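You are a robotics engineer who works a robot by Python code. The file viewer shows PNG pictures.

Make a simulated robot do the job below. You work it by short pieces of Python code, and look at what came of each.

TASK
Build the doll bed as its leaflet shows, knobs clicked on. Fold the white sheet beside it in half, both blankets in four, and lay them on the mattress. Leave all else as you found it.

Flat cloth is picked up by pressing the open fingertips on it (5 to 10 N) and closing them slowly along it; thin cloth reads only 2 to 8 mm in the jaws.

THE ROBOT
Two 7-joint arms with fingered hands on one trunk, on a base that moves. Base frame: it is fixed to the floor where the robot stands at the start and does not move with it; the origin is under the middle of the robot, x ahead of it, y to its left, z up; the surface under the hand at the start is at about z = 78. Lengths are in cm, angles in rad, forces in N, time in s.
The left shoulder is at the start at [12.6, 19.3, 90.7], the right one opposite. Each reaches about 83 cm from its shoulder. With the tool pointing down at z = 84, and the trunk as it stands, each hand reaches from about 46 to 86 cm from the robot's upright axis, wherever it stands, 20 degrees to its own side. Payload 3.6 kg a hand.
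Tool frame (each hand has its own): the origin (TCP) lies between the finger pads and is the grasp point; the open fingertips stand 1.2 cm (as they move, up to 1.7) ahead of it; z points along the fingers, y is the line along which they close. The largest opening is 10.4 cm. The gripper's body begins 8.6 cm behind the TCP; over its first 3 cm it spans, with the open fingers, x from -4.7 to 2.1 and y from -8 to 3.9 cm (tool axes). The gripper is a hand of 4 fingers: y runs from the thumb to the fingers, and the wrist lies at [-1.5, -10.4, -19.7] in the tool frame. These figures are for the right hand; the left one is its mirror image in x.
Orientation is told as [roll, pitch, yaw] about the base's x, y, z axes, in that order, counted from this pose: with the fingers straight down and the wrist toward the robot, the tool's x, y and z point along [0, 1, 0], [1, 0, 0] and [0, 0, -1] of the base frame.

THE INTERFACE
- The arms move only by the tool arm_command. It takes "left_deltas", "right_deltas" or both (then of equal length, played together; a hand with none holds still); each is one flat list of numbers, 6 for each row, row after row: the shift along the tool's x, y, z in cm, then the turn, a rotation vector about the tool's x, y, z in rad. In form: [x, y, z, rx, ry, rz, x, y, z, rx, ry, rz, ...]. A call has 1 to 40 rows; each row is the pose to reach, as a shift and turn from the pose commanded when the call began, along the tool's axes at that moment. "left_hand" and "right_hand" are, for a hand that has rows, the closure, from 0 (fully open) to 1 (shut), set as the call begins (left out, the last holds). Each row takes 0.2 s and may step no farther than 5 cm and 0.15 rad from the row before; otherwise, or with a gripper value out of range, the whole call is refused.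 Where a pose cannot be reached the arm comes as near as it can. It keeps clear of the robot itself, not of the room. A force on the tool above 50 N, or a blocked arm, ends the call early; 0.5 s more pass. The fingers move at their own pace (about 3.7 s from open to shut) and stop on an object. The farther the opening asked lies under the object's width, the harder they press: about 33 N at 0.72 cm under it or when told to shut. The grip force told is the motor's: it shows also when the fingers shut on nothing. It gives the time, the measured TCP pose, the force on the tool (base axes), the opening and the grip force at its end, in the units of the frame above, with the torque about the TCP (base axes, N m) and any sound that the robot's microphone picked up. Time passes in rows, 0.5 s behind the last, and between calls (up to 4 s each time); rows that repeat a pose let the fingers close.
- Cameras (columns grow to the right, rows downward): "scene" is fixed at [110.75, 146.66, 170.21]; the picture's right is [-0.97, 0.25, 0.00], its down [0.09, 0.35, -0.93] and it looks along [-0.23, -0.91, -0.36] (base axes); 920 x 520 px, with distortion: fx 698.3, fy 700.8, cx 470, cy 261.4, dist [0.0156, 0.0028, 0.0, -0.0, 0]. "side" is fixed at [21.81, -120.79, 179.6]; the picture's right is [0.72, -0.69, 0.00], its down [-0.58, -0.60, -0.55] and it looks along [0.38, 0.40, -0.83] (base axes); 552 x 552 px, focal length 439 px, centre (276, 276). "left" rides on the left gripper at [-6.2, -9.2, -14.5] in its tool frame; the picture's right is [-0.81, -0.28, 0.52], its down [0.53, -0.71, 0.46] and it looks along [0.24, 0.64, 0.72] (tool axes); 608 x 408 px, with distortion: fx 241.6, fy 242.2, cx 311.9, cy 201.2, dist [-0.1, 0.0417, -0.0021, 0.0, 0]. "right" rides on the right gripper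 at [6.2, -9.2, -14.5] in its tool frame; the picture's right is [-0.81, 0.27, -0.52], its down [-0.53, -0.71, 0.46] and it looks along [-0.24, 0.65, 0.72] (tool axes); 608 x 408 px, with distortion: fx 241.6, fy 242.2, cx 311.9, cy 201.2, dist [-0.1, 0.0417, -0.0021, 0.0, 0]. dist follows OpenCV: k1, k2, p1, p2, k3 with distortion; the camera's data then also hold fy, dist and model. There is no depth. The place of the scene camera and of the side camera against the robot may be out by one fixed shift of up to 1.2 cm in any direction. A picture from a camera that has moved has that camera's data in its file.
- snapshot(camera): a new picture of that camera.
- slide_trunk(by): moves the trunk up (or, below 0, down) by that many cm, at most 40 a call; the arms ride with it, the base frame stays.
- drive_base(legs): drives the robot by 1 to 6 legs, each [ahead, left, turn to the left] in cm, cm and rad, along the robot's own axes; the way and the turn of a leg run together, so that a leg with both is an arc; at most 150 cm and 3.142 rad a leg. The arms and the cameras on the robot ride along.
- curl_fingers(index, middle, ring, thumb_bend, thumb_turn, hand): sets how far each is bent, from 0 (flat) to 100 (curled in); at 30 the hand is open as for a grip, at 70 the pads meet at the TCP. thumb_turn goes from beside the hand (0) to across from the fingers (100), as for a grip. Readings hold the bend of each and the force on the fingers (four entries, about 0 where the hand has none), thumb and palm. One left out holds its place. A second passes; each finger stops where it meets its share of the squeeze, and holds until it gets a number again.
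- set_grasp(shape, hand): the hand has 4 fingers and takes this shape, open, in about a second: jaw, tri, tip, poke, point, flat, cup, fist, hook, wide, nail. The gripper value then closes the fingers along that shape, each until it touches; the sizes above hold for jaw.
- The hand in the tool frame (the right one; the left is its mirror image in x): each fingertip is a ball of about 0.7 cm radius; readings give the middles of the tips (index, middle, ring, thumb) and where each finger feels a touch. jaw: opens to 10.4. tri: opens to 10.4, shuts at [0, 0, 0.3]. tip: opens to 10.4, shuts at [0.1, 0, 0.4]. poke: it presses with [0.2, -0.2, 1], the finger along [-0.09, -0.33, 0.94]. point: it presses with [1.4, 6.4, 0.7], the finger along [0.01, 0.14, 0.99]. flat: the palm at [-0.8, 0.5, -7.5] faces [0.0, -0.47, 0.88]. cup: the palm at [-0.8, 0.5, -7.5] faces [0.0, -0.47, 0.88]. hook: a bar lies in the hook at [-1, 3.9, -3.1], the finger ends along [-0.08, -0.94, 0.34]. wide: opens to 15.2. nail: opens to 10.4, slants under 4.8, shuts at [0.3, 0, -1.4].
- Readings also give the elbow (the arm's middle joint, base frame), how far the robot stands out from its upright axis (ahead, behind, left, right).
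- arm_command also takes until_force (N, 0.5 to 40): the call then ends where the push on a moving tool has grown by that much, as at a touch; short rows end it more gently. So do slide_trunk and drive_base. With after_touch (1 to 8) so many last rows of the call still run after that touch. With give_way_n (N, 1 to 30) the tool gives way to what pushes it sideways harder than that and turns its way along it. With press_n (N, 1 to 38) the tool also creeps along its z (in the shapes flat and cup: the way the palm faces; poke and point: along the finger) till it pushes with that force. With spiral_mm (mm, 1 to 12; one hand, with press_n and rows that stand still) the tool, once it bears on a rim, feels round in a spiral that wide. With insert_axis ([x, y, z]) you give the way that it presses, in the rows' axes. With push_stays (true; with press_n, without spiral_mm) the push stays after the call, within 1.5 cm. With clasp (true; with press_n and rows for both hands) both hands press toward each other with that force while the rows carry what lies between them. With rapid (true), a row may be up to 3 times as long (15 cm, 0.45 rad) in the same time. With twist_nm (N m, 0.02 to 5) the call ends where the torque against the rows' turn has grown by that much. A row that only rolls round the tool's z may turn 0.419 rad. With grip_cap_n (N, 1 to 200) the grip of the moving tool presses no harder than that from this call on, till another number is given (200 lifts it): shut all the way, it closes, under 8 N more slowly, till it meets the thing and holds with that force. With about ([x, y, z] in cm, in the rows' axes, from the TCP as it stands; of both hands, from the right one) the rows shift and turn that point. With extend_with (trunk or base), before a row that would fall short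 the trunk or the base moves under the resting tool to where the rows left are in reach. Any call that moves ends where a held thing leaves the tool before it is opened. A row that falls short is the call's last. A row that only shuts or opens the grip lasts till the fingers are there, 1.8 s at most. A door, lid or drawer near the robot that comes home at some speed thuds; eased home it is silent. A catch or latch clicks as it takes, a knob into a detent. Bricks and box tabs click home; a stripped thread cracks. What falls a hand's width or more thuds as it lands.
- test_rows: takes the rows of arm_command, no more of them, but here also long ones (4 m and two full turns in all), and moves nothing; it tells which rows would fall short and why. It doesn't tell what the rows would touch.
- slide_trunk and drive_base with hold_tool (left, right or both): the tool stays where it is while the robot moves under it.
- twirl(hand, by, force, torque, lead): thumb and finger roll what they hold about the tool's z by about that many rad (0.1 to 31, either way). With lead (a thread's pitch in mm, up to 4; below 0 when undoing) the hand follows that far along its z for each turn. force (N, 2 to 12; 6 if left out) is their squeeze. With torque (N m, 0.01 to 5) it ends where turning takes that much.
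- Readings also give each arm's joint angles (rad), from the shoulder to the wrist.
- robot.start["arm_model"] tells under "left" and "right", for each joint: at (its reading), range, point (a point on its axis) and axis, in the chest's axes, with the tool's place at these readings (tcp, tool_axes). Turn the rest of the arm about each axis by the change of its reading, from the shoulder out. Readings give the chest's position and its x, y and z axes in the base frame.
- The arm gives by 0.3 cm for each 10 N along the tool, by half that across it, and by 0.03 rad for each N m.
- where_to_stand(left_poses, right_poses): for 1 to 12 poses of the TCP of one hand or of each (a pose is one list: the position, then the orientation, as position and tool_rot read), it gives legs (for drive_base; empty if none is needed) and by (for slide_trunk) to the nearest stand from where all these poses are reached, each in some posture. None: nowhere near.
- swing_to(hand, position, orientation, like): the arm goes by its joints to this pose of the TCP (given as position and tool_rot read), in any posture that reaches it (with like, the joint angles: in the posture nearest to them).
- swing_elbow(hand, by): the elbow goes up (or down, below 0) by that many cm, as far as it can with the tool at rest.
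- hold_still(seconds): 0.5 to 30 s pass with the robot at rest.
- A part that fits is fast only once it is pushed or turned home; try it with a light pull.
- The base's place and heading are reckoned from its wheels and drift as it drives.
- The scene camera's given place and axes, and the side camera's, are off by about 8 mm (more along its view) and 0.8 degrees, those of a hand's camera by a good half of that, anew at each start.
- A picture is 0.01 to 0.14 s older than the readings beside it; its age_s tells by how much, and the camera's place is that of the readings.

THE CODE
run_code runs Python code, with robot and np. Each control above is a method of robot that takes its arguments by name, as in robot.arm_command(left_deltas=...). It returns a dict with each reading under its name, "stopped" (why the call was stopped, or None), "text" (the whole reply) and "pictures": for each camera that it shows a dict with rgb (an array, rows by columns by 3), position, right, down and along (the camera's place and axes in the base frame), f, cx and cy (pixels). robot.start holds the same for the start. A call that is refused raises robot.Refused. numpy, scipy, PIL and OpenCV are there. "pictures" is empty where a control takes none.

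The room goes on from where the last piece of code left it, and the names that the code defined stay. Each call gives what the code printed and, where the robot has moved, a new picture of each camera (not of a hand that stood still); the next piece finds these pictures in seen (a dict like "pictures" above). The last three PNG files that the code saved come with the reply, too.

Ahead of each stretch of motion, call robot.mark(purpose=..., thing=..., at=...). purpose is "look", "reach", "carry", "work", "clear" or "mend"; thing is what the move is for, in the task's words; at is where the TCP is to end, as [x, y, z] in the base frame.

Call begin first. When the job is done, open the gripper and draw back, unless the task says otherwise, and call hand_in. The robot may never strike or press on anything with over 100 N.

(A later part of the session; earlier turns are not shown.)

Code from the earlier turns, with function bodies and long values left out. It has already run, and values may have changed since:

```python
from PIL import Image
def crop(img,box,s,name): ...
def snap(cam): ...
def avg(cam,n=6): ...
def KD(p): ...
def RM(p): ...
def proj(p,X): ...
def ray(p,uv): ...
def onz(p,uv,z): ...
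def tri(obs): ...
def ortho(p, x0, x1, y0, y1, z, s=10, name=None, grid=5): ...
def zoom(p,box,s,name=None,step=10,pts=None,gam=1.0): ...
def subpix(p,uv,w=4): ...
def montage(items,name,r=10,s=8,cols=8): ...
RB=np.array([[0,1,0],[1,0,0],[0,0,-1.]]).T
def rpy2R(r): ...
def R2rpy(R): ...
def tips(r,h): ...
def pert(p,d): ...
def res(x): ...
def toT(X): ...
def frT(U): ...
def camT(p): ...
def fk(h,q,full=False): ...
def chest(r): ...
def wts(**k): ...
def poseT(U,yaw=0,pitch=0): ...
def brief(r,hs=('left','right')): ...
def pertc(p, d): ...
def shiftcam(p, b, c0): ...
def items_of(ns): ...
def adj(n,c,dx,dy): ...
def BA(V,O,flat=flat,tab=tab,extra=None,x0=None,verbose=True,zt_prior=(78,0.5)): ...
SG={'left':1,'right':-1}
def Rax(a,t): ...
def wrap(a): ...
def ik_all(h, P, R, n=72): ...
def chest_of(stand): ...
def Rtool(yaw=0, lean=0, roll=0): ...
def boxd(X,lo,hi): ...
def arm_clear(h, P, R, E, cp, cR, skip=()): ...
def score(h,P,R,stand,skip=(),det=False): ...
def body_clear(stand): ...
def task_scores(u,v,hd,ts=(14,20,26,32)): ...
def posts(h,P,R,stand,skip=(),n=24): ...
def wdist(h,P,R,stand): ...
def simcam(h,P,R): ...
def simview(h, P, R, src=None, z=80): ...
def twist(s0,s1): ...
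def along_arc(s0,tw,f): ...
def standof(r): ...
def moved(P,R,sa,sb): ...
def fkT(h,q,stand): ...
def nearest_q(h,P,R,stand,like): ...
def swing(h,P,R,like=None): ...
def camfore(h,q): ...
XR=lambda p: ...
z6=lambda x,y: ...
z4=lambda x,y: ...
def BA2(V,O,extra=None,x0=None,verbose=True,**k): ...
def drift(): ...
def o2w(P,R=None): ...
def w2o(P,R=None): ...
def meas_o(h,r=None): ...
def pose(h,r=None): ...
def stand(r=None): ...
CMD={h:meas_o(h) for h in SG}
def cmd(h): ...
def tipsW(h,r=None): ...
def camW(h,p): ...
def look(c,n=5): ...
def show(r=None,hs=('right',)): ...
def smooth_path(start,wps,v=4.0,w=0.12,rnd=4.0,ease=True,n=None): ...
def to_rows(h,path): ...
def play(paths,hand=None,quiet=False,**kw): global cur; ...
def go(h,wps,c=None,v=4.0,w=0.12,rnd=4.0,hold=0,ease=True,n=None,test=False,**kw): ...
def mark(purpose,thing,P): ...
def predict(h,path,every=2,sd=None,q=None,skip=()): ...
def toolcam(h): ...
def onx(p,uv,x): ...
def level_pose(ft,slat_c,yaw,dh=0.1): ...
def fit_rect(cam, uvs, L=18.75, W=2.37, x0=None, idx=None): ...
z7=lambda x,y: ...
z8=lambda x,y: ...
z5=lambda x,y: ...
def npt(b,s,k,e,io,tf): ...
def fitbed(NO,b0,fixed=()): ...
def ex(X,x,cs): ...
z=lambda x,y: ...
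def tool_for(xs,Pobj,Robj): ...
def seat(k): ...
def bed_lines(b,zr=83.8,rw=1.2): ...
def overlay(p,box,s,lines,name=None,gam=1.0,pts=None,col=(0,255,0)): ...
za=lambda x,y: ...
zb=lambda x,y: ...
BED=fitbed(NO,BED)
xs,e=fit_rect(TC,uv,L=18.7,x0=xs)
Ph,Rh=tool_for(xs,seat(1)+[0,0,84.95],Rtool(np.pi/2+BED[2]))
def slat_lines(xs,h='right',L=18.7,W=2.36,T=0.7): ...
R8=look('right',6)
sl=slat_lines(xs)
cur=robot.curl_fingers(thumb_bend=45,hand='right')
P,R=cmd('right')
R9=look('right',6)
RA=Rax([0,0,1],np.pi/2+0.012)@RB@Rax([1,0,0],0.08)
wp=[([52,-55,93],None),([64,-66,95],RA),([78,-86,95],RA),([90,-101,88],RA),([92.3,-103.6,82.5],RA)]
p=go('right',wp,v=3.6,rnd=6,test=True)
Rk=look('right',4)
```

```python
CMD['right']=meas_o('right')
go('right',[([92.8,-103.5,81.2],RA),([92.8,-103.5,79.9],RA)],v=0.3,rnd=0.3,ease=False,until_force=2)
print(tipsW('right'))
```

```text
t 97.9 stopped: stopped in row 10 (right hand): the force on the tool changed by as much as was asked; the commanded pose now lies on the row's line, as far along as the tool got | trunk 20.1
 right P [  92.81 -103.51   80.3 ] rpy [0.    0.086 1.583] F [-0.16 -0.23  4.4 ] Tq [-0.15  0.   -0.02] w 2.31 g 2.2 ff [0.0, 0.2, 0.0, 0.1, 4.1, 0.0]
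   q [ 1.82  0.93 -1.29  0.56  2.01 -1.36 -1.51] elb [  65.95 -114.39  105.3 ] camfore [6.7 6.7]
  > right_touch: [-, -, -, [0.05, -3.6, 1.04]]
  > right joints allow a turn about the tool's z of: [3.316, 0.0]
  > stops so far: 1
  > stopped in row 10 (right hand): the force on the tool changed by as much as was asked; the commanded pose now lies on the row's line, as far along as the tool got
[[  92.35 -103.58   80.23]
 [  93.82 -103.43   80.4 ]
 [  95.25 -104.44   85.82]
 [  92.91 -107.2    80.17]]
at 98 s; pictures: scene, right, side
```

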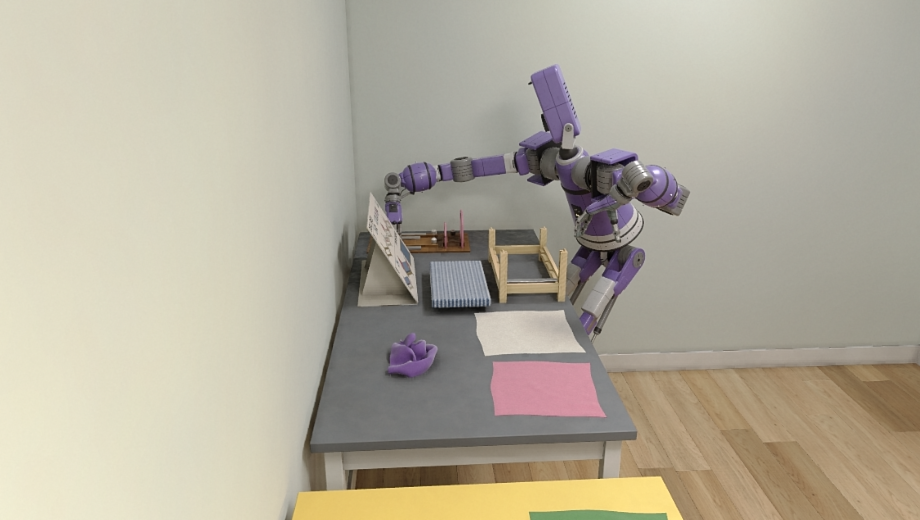

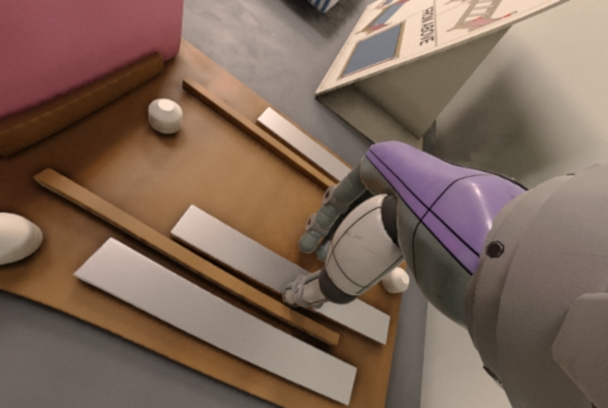

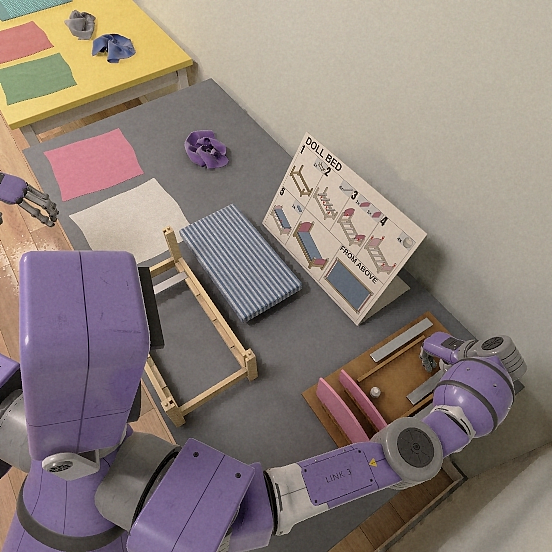

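```python
mark('work','second slat',[92.8,-102,80.9])
CMD['right']=meas_o('right'); P,R=cmd('right')
go('right',[(P+[0,1.7,0.0],RA),(P+[0,1.7,0.6],RA)],v=0.5,rnd=0,ease=False)
Rk=look('right',4); ortho(Rk,76,104,-114,-90,79.57,30,'a.png',grid=2); print(tipsW('right'),cur['right_fingertips'])
```

```text
t 99.4 stopped: None | trunk 20.1
 right P [  92.84 -101.81   80.76] rpy [-0.002  0.075  1.576] F [-0.06 -0.21  0.4 ] Tq [ 0.01 -0.01 -0.01] w 3.06 g 0.0 ff [0.0, 0.0, 0.0, 0.0, 0.0, 0.1]
   q [ 1.82  0.92 -1.28  0.61  2.   -1.34 -1.45] elb [  65.95 -114.39  105.4 ] camfore [6.6 6.8]
  > right joints allow a turn about the tool's z of: [3.316, 0.0]
  > stops so far: 1
[[  92.38 -101.87   80.69]
 [  93.85 -101.74   80.87]
 [  95.27 -102.82   86.28]
 [  93.01 -106.28   80.95]] [[0.46, -0.05, 0.07], [-1.01, 0.06, -0.11], [-2.43, -1.43, -5.42], [-0.14, -4.47, 0.15]]
at 99 s; pictures: scene, right, side, a.png
```

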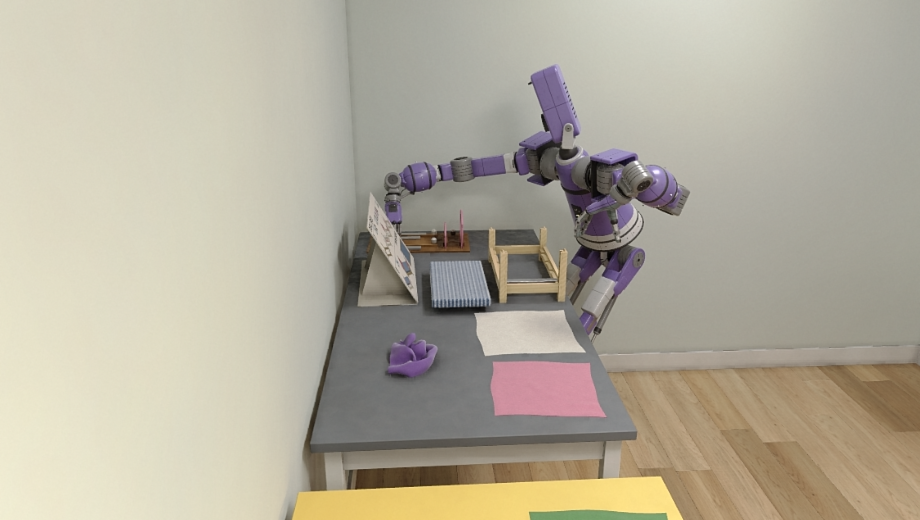

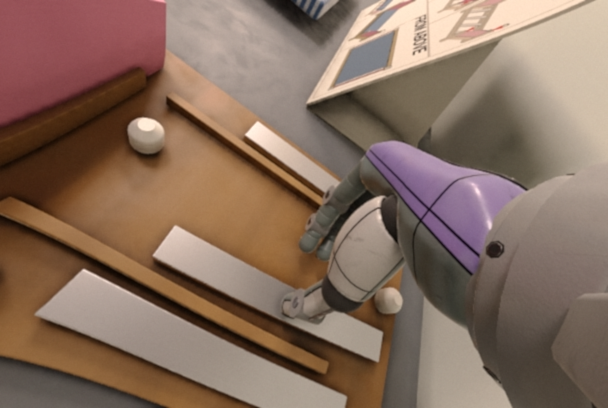

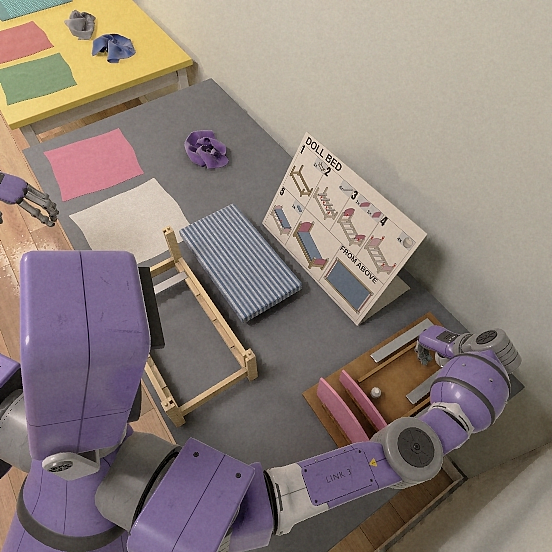

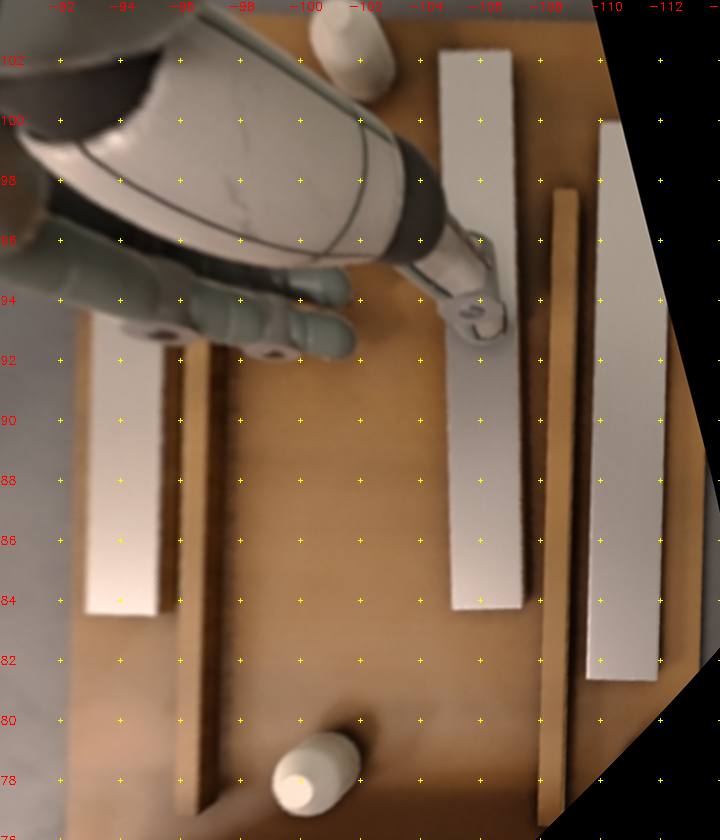

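```python
RA=Rax([0,0,1],np.pi/2+0.015)@RB@Rax([1,0,0],0.07)
go('right',[([92.8,-103.15,80.8],RA),([92.8,-103.15,80.25],RA),([92.8,-102.6,79.95],RA),([92.8,-102.35,79.4],RA)],v=0.25,rnd=0.1,ease=False,until_force=5)
Rk=look('right',4); ortho(Rk,76,104,-114,-90,79.57,30,'a.png',grid=2); print(tipsW('right'),cur['right_fingertips'])
```

```text
t 102.9 stopped: stopped in row 13 (right hand): the force on the tool changed by as much as was asked; the commanded pose now lies on the row's line, as far along as the tool got | trunk 20.1
 right P [  92.8  -102.28   79.6 ] rpy [-0.002  0.065  1.585] F [-0.84  0.77  4.4 ] Tq [ 0.02  0.   -0.04] w 2.85 g 1.7 ff [4.4, 0.0, 0.1, 0.1, 0.1, 0.0]
   q [ 1.79  0.9  -1.26  0.56  2.01 -1.35 -1.51] elb [  65.97 -113.88  104.8 ] camfore [6.6 6.8]
  > right_touch: [[0.86, -0.05, 0.79], -, -, -]
  > right joints allow a turn about the tool's z of: [3.316, 0.0]
  > stops so far: 1
  > stopped in row 13 (right hand): the force on the tool changed by as much as was asked; the commanded pose now lies on the row's line, as far along as the tool got
[[  92.19 -102.31   79.61]
 [  93.81 -102.2    79.71]
 [  95.23 -103.32   85.11]
 [  92.91 -106.62   79.63]] [[0.61, -0.02, -0.01], [-1.01, 0.06, -0.11], [-2.43, -1.43, -5.42], [-0.05, -4.34, 0.25]]
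at 103 s; pictures: scene, right, side, a.png
```

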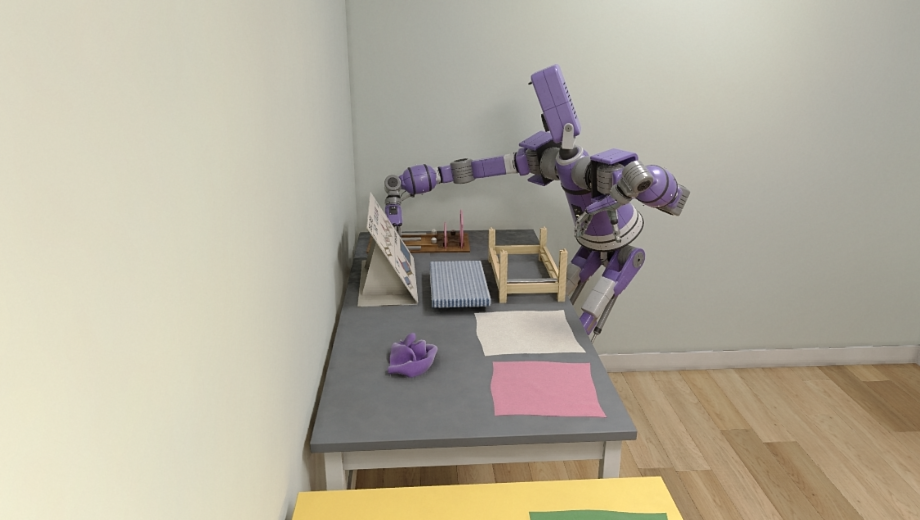

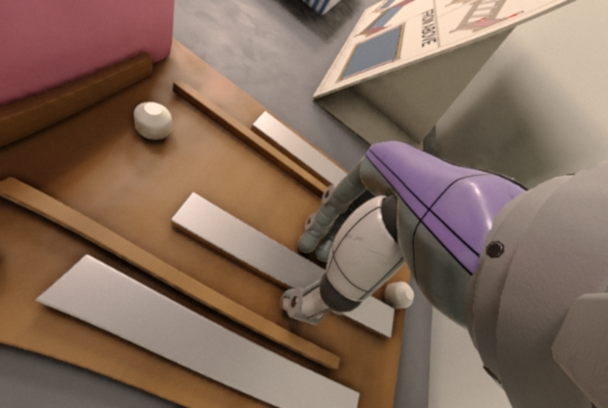

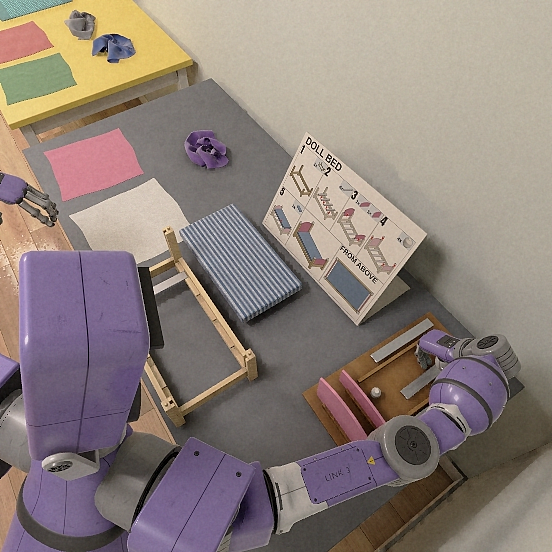

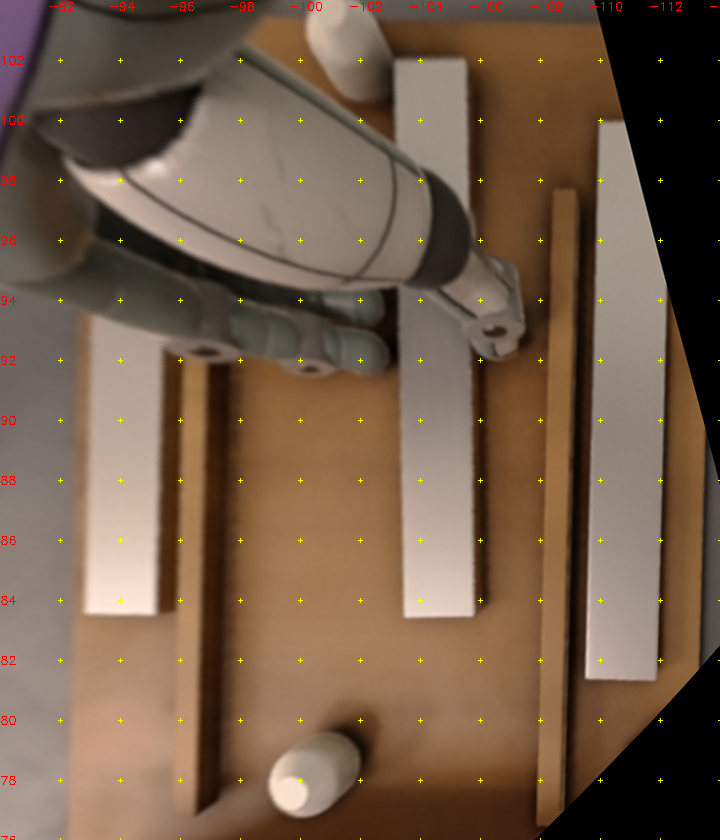

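```python
mark('carry','second slat',[92.8,-102.3,81.5])
CMD['right']=meas_o('right'); P,R=cmd('right')
RA=Rax([0,0,1],np.pi/2+0.015)@RB@Rax([1,0,0],0.085)
go('right',[(P+[0,-0.2,-0.02],RA)],n=1,ease=False,quiet=True)
cur=robot.curl_fingers(thumb_bend=70,hand='right'); show(); print(tipsW('right'))
P,R=cmd('right')
go('right',[(P+[0,0,2.0],R)],v=0.45,hold=1)
Rk=look('right',5); zoom(Rk,(160,170,420,350),5,'a.png',10,gam=0.8)
```

```text
t 104.9 stopped: None | trunk 20.1
 right P [  92.85 -102.72   79.73] rpy [-0.002  0.089  1.581] F [ 0.41 -2.36  7.7 ] Tq [-0.24 -0.01  0.02] w 2.13 g 8.5 ff [2.2, 3.2, 0.1, 0.0, 11.8, 0.0]
   q [ 1.8   0.9  -1.27  0.56  1.99 -1.35 -1.5 ] elb [  66.06 -113.87  104.9 ] camfore [6.6 6.8]
  > left_mean force: [0.24, 0.15, 0.1]
  > right_mean force: [-0.7, -1.63, 6.01]
  > right_touch: [[0.65, -0.29, 0.25], [-1.19, -0.22, 0.3], -, [-0.4, -3.21, 0.89]]
  > stops so far: 1
[[  92.16 -102.56   79.7 ]
 [  93.99 -102.47   79.78]
 [  95.27 -103.63   85.26]
 [  93.41 -105.86   79.49]]
t 106.3 stopped: stopped in row 6 (right hand): the held thing left the tool; the commanded pose is now the measured one | trunk 20.1
 right P [  92.85 -102.62   81.36] rpy [0.    0.082 1.585] F [0.1  0.02 0.6 ] Tq [-0.04  0.   -0.01] w 0.00 g 0.1 ff [0.1, 0.0, 0.0, 0.0, 0.0, 0.1]
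   q [ 1.82  0.93 -1.26  0.6   1.98 -1.37 -1.46] elb [  65.99 -114.59  105.6 ] camfore [6.8 6.6]
  > right joints allow a turn about the tool's z of: [3.316, 0.0]
  > stops so far: 1
  > stopped in row 6 (right hand): the held thing left the tool; the commanded pose is now the measured one
at 106 s; pictures: scene, right, side, a.png
```

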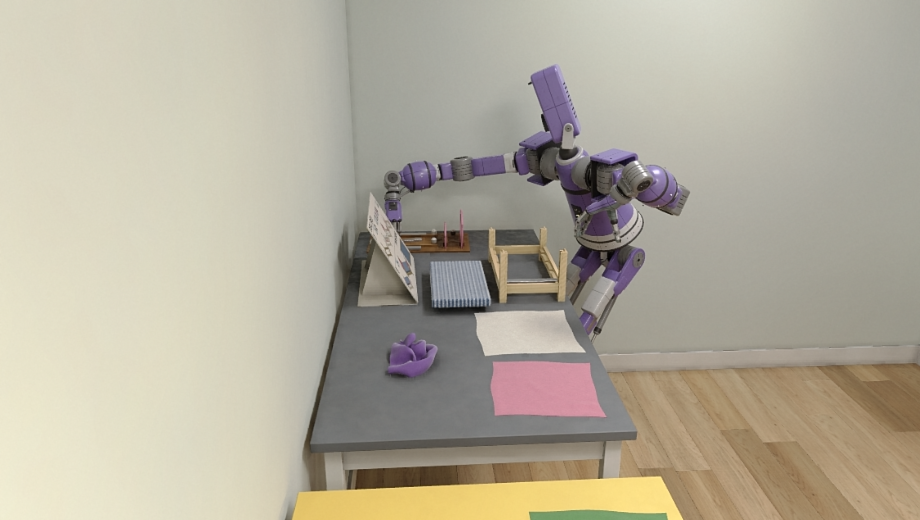

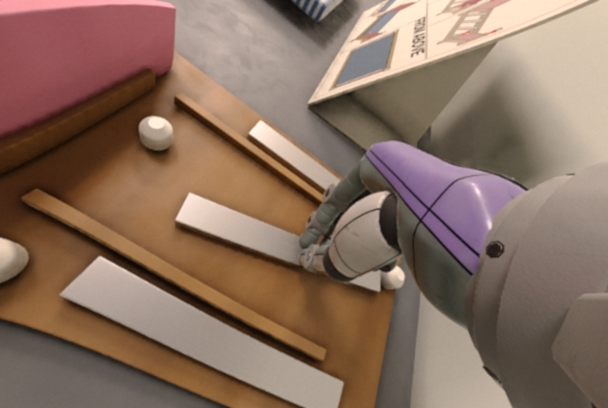

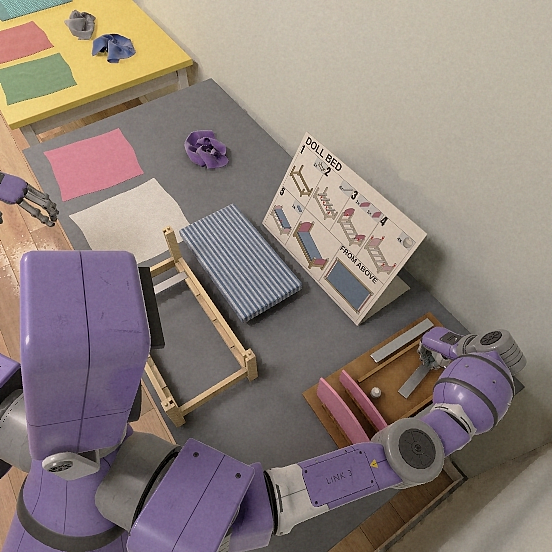

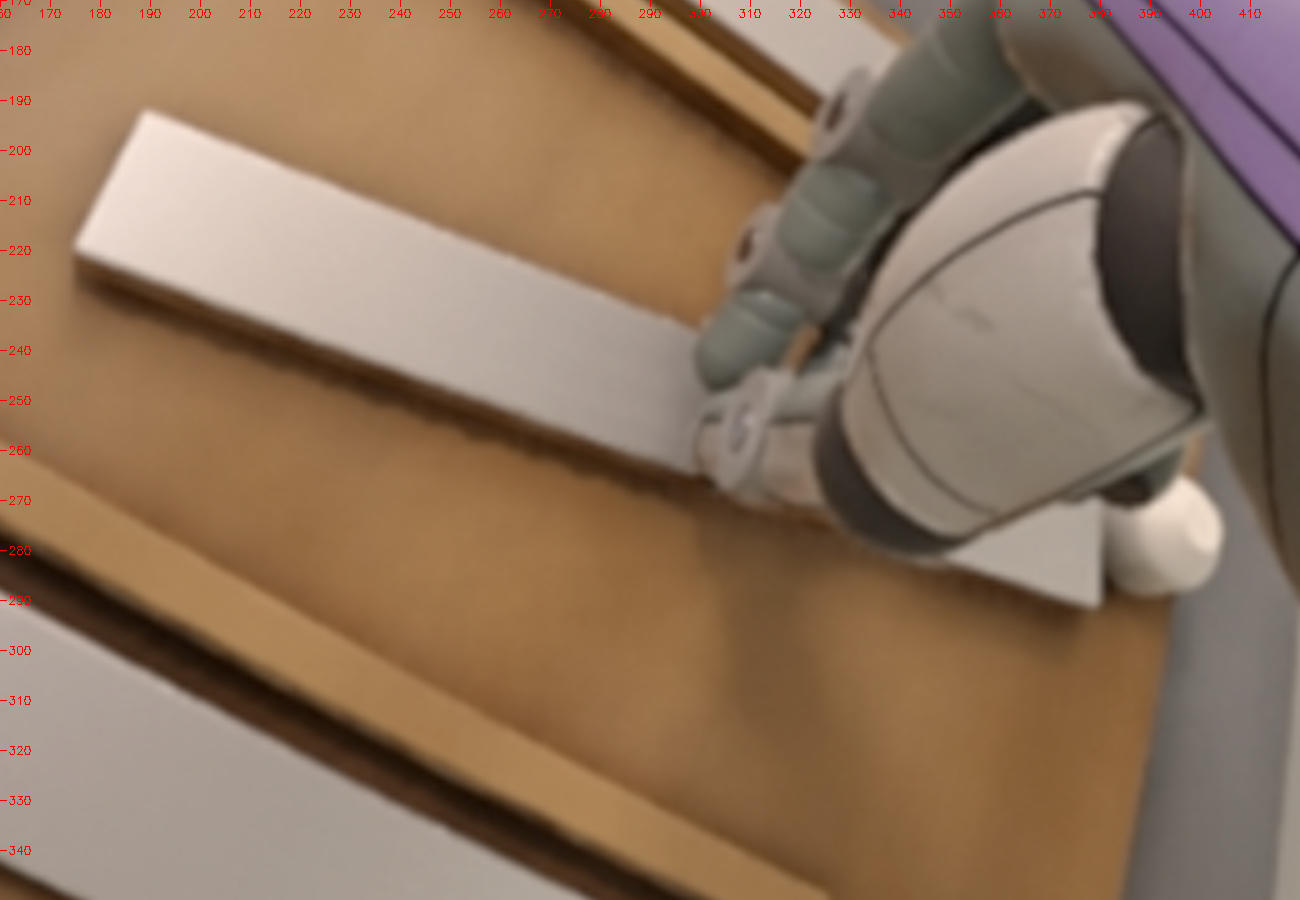

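```python
ortho(Rk,74,106,-114,-90,79.57,30,'a.png',grid=2)
z=lambda x,y:(160+x/5,170+y/5)
X=onz(Rk,[z(146,108),z(72,246),z(1101,609)],79.57); print(X,(X[0]+X[2])/2,np.arctan2(*(X[2]-X[1])[1::-1]),np.linalg.norm(X[2]-X[1]))
```

```text
[[  82.93 -103.18   79.57]
 [  83.35 -105.48   79.57]
 [ 101.71 -101.91   79.57]] [  92.32 -102.55   79.57] 0.19210240064982304 18.698812292289762
at 106 s; pictures: a.png
```

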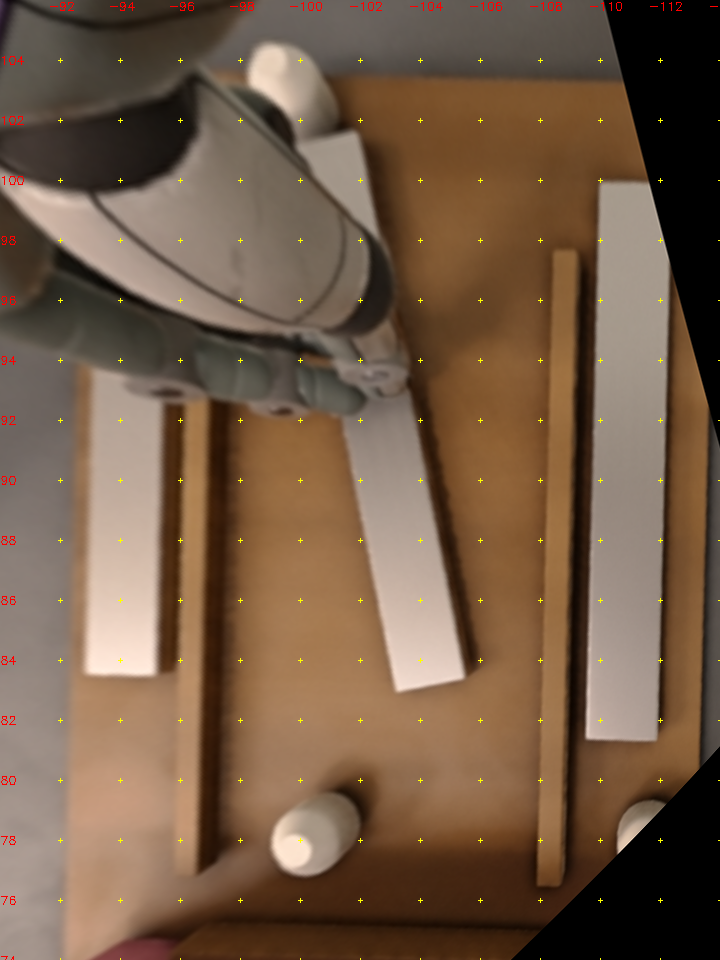

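```python
mark('mend','second slat',[92.3,-102.5,78.2])
CMD['right']=meas_o('right')
RN=Rtool(np.pi/2+0.19); mid=np.array([0.21,-0.05,-1.45])
Pn=np.array([92.2,-102.52,79.6])-RN@mid
go('right',[(Pn+[0,0,4.0],RN)],v=1.5,w=0.08,quiet=True,ease=False)
cur=robot.set_grasp(shape='nail',hand='right')
P,R=cmd('right')
play({'right':[(P,R)]},{'right':0.69},grip_cap_n=200,quiet=True)
go('right',[(Pn+[0,0,-0.4],RN)],v=0.45,ease=False,until_force=3)
print(tipsW('right'),cur['right_fingertips'])
```

```text
t 110.8 stopped: None | trunk 20.2
 right P [  92.32 -102.45   82.17] rpy [-0.005  0.     1.756] F [0.3  0.05 0.1 ] Tq [-0.01  0.05  0.02] w 3.30 g 0.0 ff [0.1, 0.0, 0.0, 0.0, 0.0, 0.0]
   q [ 1.89  0.75 -1.18  0.2   1.95 -1.58 -1.81] elb [  67.17 -109.11  106.3 ] camfore [7.1 6.3]
  > right hand out of reach, approached as far as the arm can: row 1 (row 1: the arm is stretched; short by 0.5 cm and 0.0 rad)
  > right joints allow a turn about the tool's z of: [0.0, 0.0]
  > stops so far: 1
[[  91.68 -100.21   83.56]
 [  93.26 -102.69   86.95]
 [  94.91 -102.72   87.67]
 [  92.53 -104.8    83.66]] [[0.21, 2.32, -1.39], [-0.9, -0.41, -4.78], [-2.52, -0.74, -5.49], [0.22, -2.35, -1.49]]
at 111 s; pictures: scene, right, side
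```

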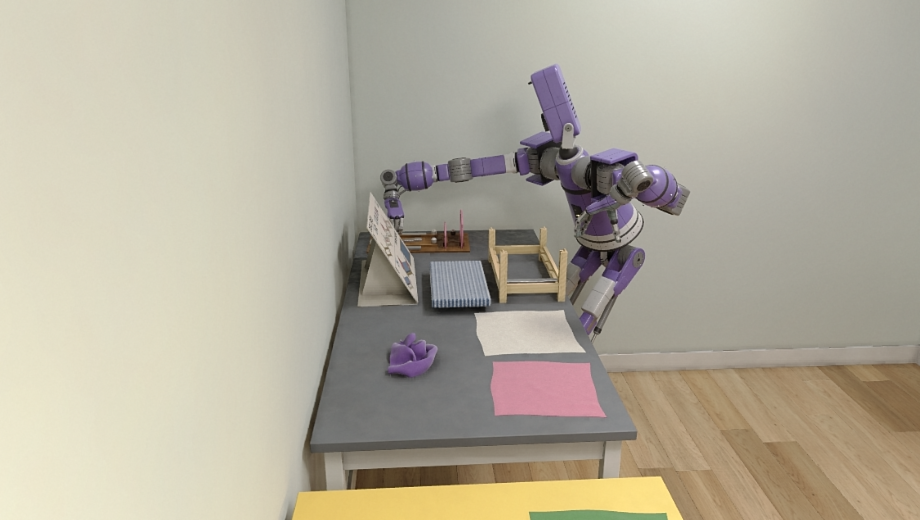

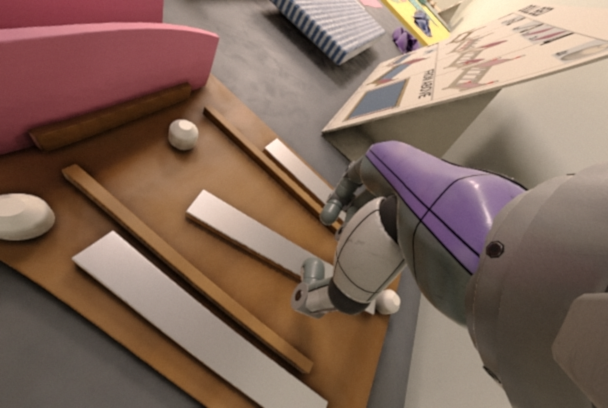

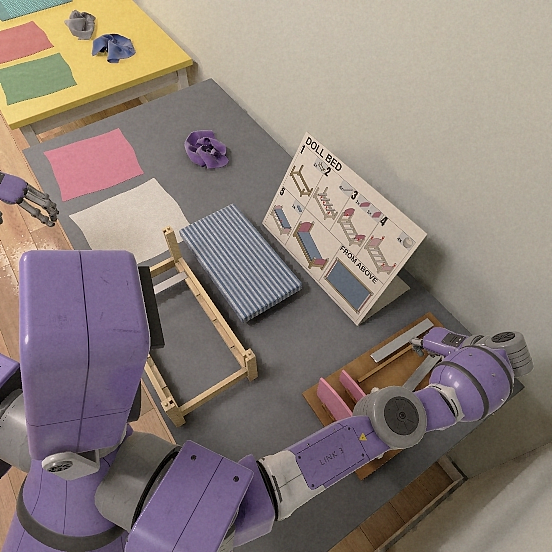

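```python
mark('reach','second slat',Pn)
cur=robot.slide_trunk(by=-5,hold_tool='right'); show()
CMD={h:meas_o(h) for h in SG}
go('right',[(Pn+[0,0,-0.4],RN)],v=0.45,ease=False,until_force=3)
print(tipsW('right'),cur['right_fingertips'])
```

```text
t 112.0 stopped: None | trunk 19.3
 right P [  92.35 -102.47   82.17] rpy [-0.004  0.     1.756] F [ 0.13 -0.18  0.8 ] Tq [-0.01  0.02  0.01] w 3.30 g 0.0 ff [0.1, 0.0, 0.0, 0.0, 0.0, 0.0]
   q [ 1.96  0.69 -1.41  0.04  2.14 -1.62 -1.89] elb [  67.57 -106.7   106.  ] camfore [7.  6.4]
  > right hand out of reach, approached as far as the arm can: row 1
  > stops so far: 1
t 113.3 stopped: None | trunk 19.2
 right P [  92.25 -102.38   80.85] rpy [0.    0.    1.757] F [-0.01 -0.51  0.2 ] Tq [ 0.06  0.   -0.02] w 3.30 g 0.0 ff [0.0, 0.1, 0.1, 0.1, 0.0, 0.0]
   q [ 1.95  0.77 -1.67  0.22  2.4  -1.54 -1.83] elb [  67.32 -109.39  105.3 ] camfore [6.8 6.6]
  > right hand out of reach, approached as far as the arm can: row 4 (row 4: the arm is stretched; short by 0.4 cm and 0.0 rad)
  > right joints allow a turn about the tool's z of: [0.0, 0.0]
  > stops so far: 1
[[  91.61 -100.14   82.24]
 [  93.21 -102.62   85.63]
 [  94.86 -102.64   86.34]
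 [  92.47 -104.73   82.34]] [[0.21, 2.32, -1.39], [-0.9, -0.41, -4.78], [-2.52, -0.74, -5.49], [0.22, -2.35, -1.49]]
at 113 s; pictures: scene, right, left, side
```

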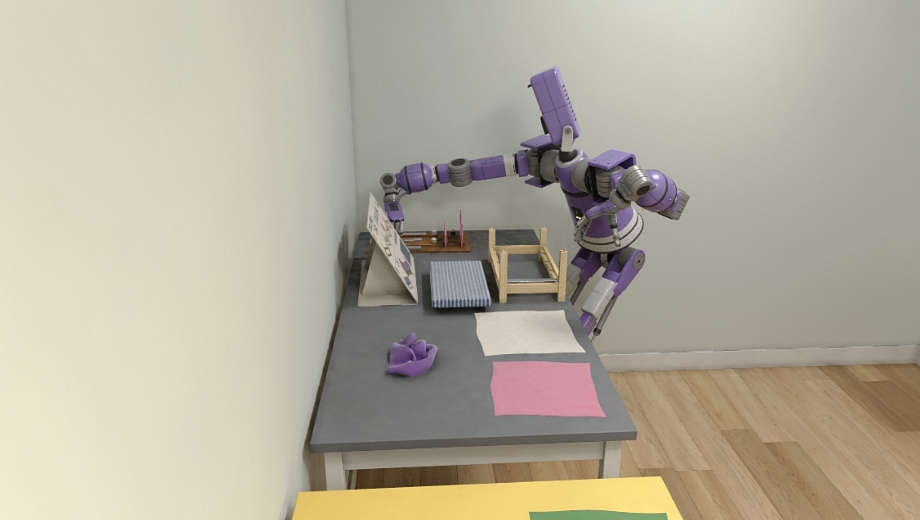

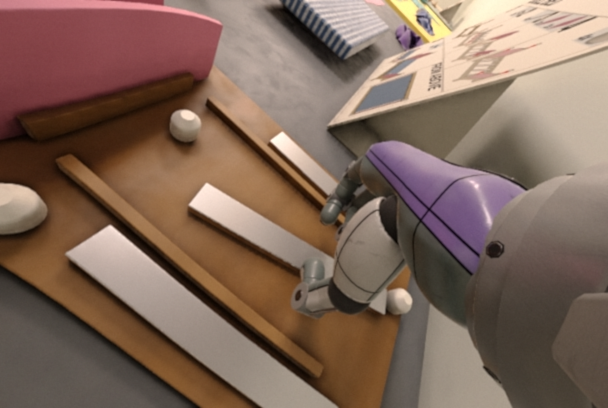

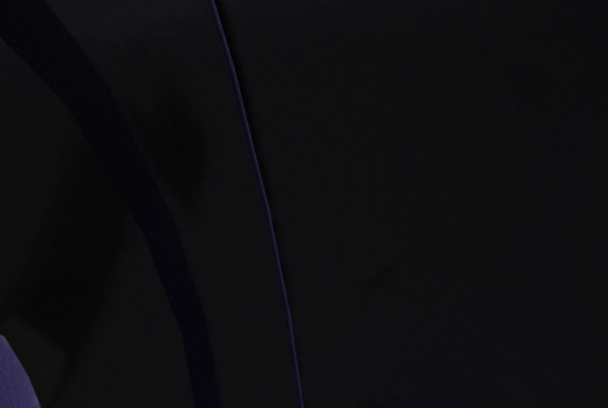

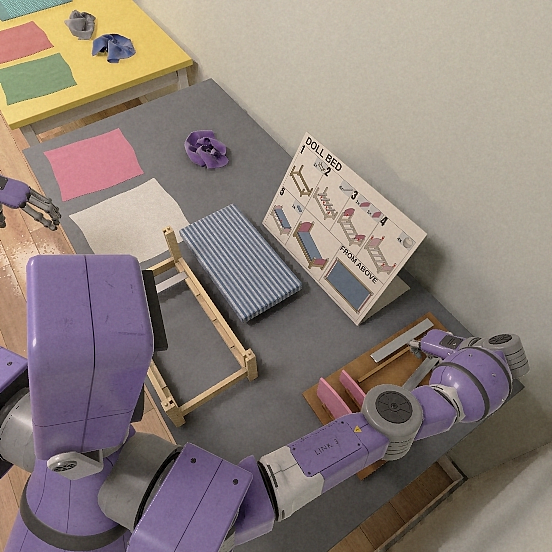

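```python
CMD={h:meas_o(h) for h in SG}
go('right',[([90.6,-102.8,86.5],RN)],v=2.0)
cur=robot.slide_trunk(by=-5); CMD={h:meas_o(h) for h in SG}; show(hs=('right','left'))
p=go('right',[(Pn+[0,0,2.2],RN),(Pn+[0,0,-0.4],RN)],v=0.45,rnd=1,ease=False,test=True); predict('right',p,4)
```

```text
t 114.8 stopped: None | trunk 19.2
 right P [  90.53 -102.84   86.45] rpy [-0.     0.004  1.766] F [ 0.58 -0.41  0.2 ] Tq [0.04 0.08 0.01] w 3.30 g 0.0 ff [0.0, 0.0, 0.0, 0.0, 0.0, 0.0]
   q [ 2.09  1.04 -1.65  0.74  2.29 -1.45 -1.58] elb [  65.53 -117.21  109.  ] camfore [7.1 6.3]
  > right joints allow a turn about the tool's z of: [3.84, -0.175]
  > stops so far: 1
t 116.0 stopped: None | trunk 14.5
 right P [  90.54 -102.85   81.45] rpy [-0.     0.004  1.766] F [ 0.41 -0.03  0.1 ] Tq [-0.01  0.06  0.02] w 3.30 g 0.0 ff [0.0, 0.0, 0.0, 0.0, 0.0, 0.0]
   q [ 1.66  0.95 -0.56  0.81  1.6  -1.71 -1.46] elb [  65.55 -116.19   97.8 ] camfore [8.5 4.1]
 left P [ 30.38 -31.02  97.69] rpy [ 0.     0.    -0.613] F [0.26 0.25 0.3 ] Tq [-0.02  0.05 -0.02] w 10.38 g 0.0 ff [0.1, 0.0, 0.0, 0.1, 0.0, 0.0]
   q [ 1.4   1.37 -0.17  1.37  1.94 -1.9  -1.06] elb [  6.57 -42.77 102.7 ] camfore [9.  2.9]
  > stops so far: 1
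11 every row is in reach
right fingertips at the last pose, as now bent (base frame): [[73.2, -116.2, 79.1], [74.4, -118.9, 82.4], [76.0, -119.2, 83.2], [73.3, -120.9, 79.2]]
0 [  90.91 -102.77   81.23] [ 1.66  0.95 -0.57  0.8   1.6  -1.7  -1.46] elb [  65.85 -116.27   97.81] room 1.6 self 14.5 dq 0.01 cam [8.5 4.1]
4 [  92.28 -102.46   80.3 ] [ 1.74  0.86 -0.55  0.62  1.51 -1.71 -1.55] elb [  66.86 -113.72   98.4 ] room 0.8 self 13.7 dq 0.04 cam [8.4 4.3]
8 [  92.4  -102.43   78.62] [ 1.73  0.85 -0.55  0.58  1.5  -1.68 -1.59] elb [  66.91 -113.21   98.03] room 0.3 self 13.5 dq 0.01 cam [8.2 4.7]
10 [  92.4  -102.43   77.75] [ 1.72  0.84 -0.55  0.56  1.5  -1.67 -1.61] elb [  66.91 -113.     97.79] room 0.0 self 13.5 dq 0.01 cam [8.1 4.9]
at 116 s; pictures: scene, right, left, side
```

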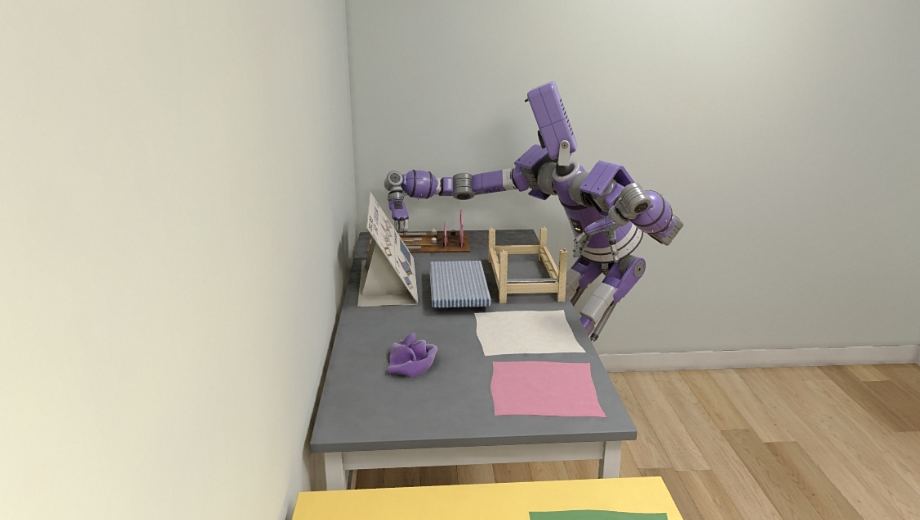

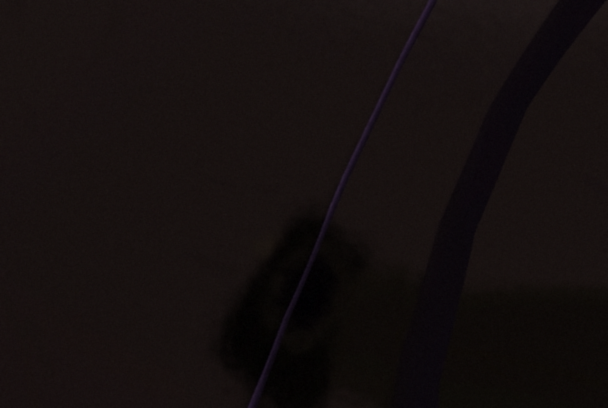

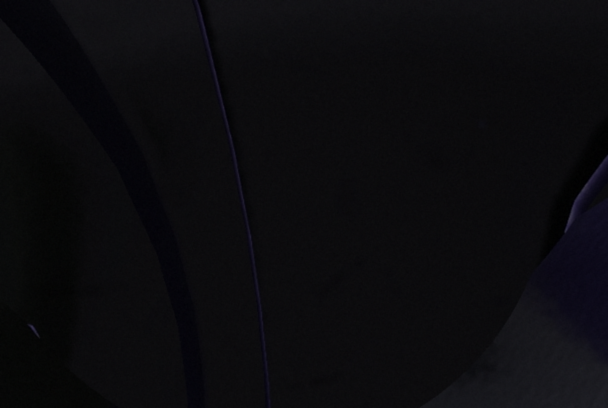

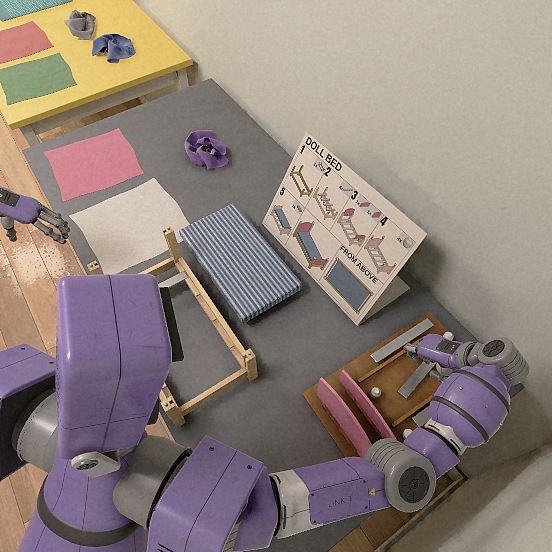

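```python
cur=robot.swing_elbow(hand='right',by=7); show()
CMD['right']=meas_o('right')
go('right',[(Pn+[0,0,2.2],RN),(Pn+[0,0,-0.4],RN)],v=0.45,rnd=1,ease=False,until_force=3)
print(tipsW('right'),cur['right_fingertips'])
```

```text
t 118.0 stopped: None | trunk 14.6
 right P [  90.58 -102.8    81.49] rpy [-0.002  0.002  1.766] F [-0.1  -0.02  0.  ] Tq [ 0.    0.   -0.02] w 3.30 g 0.0 ff [0.0, 0.0, 0.0, 0.0, 0.0, 0.0]
   q [ 2.16  1.07 -1.73  0.81  2.34 -1.41 -1.58] elb [  65.74 -117.88  104.7 ] camfore [6.8 6.5]
  > stops so far: 1
t 121.0 stopped: stopped in row 11 (right hand): the force on the tool changed by as much as was asked; the commanded pose now lies on the row's line, as far along as the tool got | trunk 14.6
 right P [  92.43 -102.41   78.14] rpy [0.    0.    1.756] F [ 0.83 -0.67  3.3 ] Tq [ 0.1   0.04 -0.01] w 3.15 g 0.1 ff [2.8, 0.0, 0.0, 0.1, 0.0, 0.1]
   q [ 2.05  0.92 -1.68  0.5   2.37 -1.46 -1.72] elb [  67.29 -113.35  102.4 ] camfore [6.8 6.6]
  > right_touch: [[0.57, 2.02, -0.6], -, -, -]
  > right joints allow a turn about the tool's z of: [3.665, 0.0]
  > stops so far: 1
  > stopped in row 11 (right hand): the force on the tool changed by as much as was asked; the commanded pose now lies on the row's line, as far along as the tool got
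[[  91.79 -100.17   79.53]
 [  93.39 -102.65   82.92]
 [  95.04 -102.68   83.63]
 [  92.64 -104.76   79.63]] [[0.21, 2.32, -1.39], [-0.9, -0.41, -4.78], [-2.52, -0.74, -5.49], [0.22, -2.35, -1.49]]
at 121 s; pictures: scene, right, side
```

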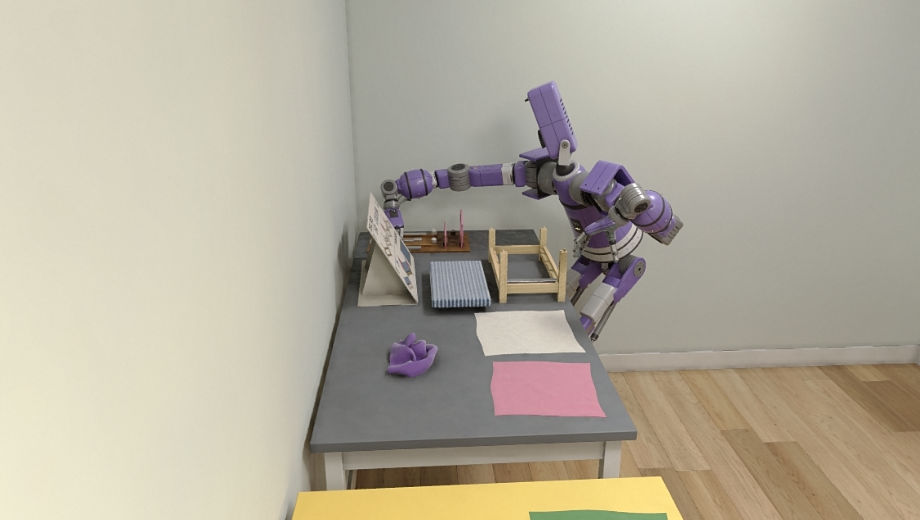

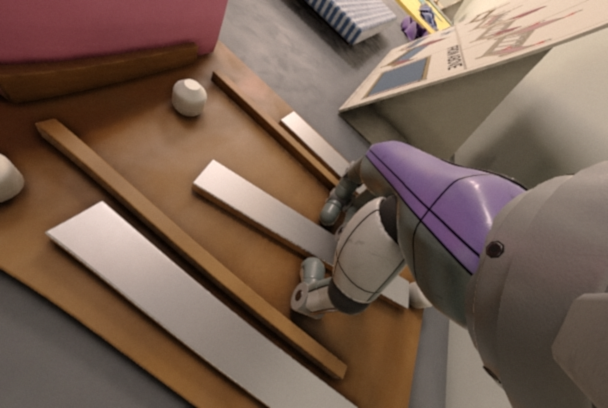

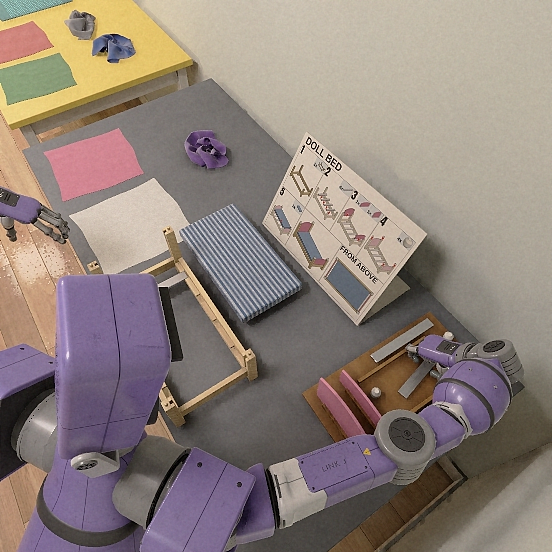

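```python
CMD['right']=meas_o('right'); P,R=cmd('right')
play({'right':[(P,R)]*7},{'right':1.0},press_n=3,grip_cap_n=5)
print(tipsW('right'),cur['right_fingertips'])
Rk=look('right',4); zoom(Rk,(180,140,430,340),5,'a.png',10,gam=0.8)
```

```text
t 123.8 stopped: None | trunk 14.6
 right P [  92.42 -102.49   78.06] rpy [0.    0.    1.756] F [0.57 0.2  2.9 ] Tq [-0.02  0.03  0.  ] w 2.04 g 5.2 ff [6.5, 0.0, 0.0, 0.0, 5.4, 0.1]
   q [ 2.05  0.92 -1.68  0.5   2.37 -1.46 -1.72] elb [  67.29 -113.35  102.3 ] camfore [6.8 6.6]
  > left_mean force: [0.18, 0.38, 0.18]
  > right_mean force: [0.58, -0.14, 3.15]
  > right_touch: [[0.15, 1.33, -1.13], -, -, [0.17, -1.22, -1.35]]
  > right joints allow a turn about the tool's z of: [3.665, 0.0]
  > stops so far: 1
[[  91.8  -100.9    79.49]
 [  93.31 -102.64   83.74]
 [  94.93 -102.46   84.53]
 [  92.42 -104.3    79.55]] [[0.32, 1.67, -1.43], [-0.85, -0.32, -5.68], [-2.47, -0.44, -6.47], [0.33, -1.78, -1.49]]
at 124 s; pictures: scene, right, side, a.png
```

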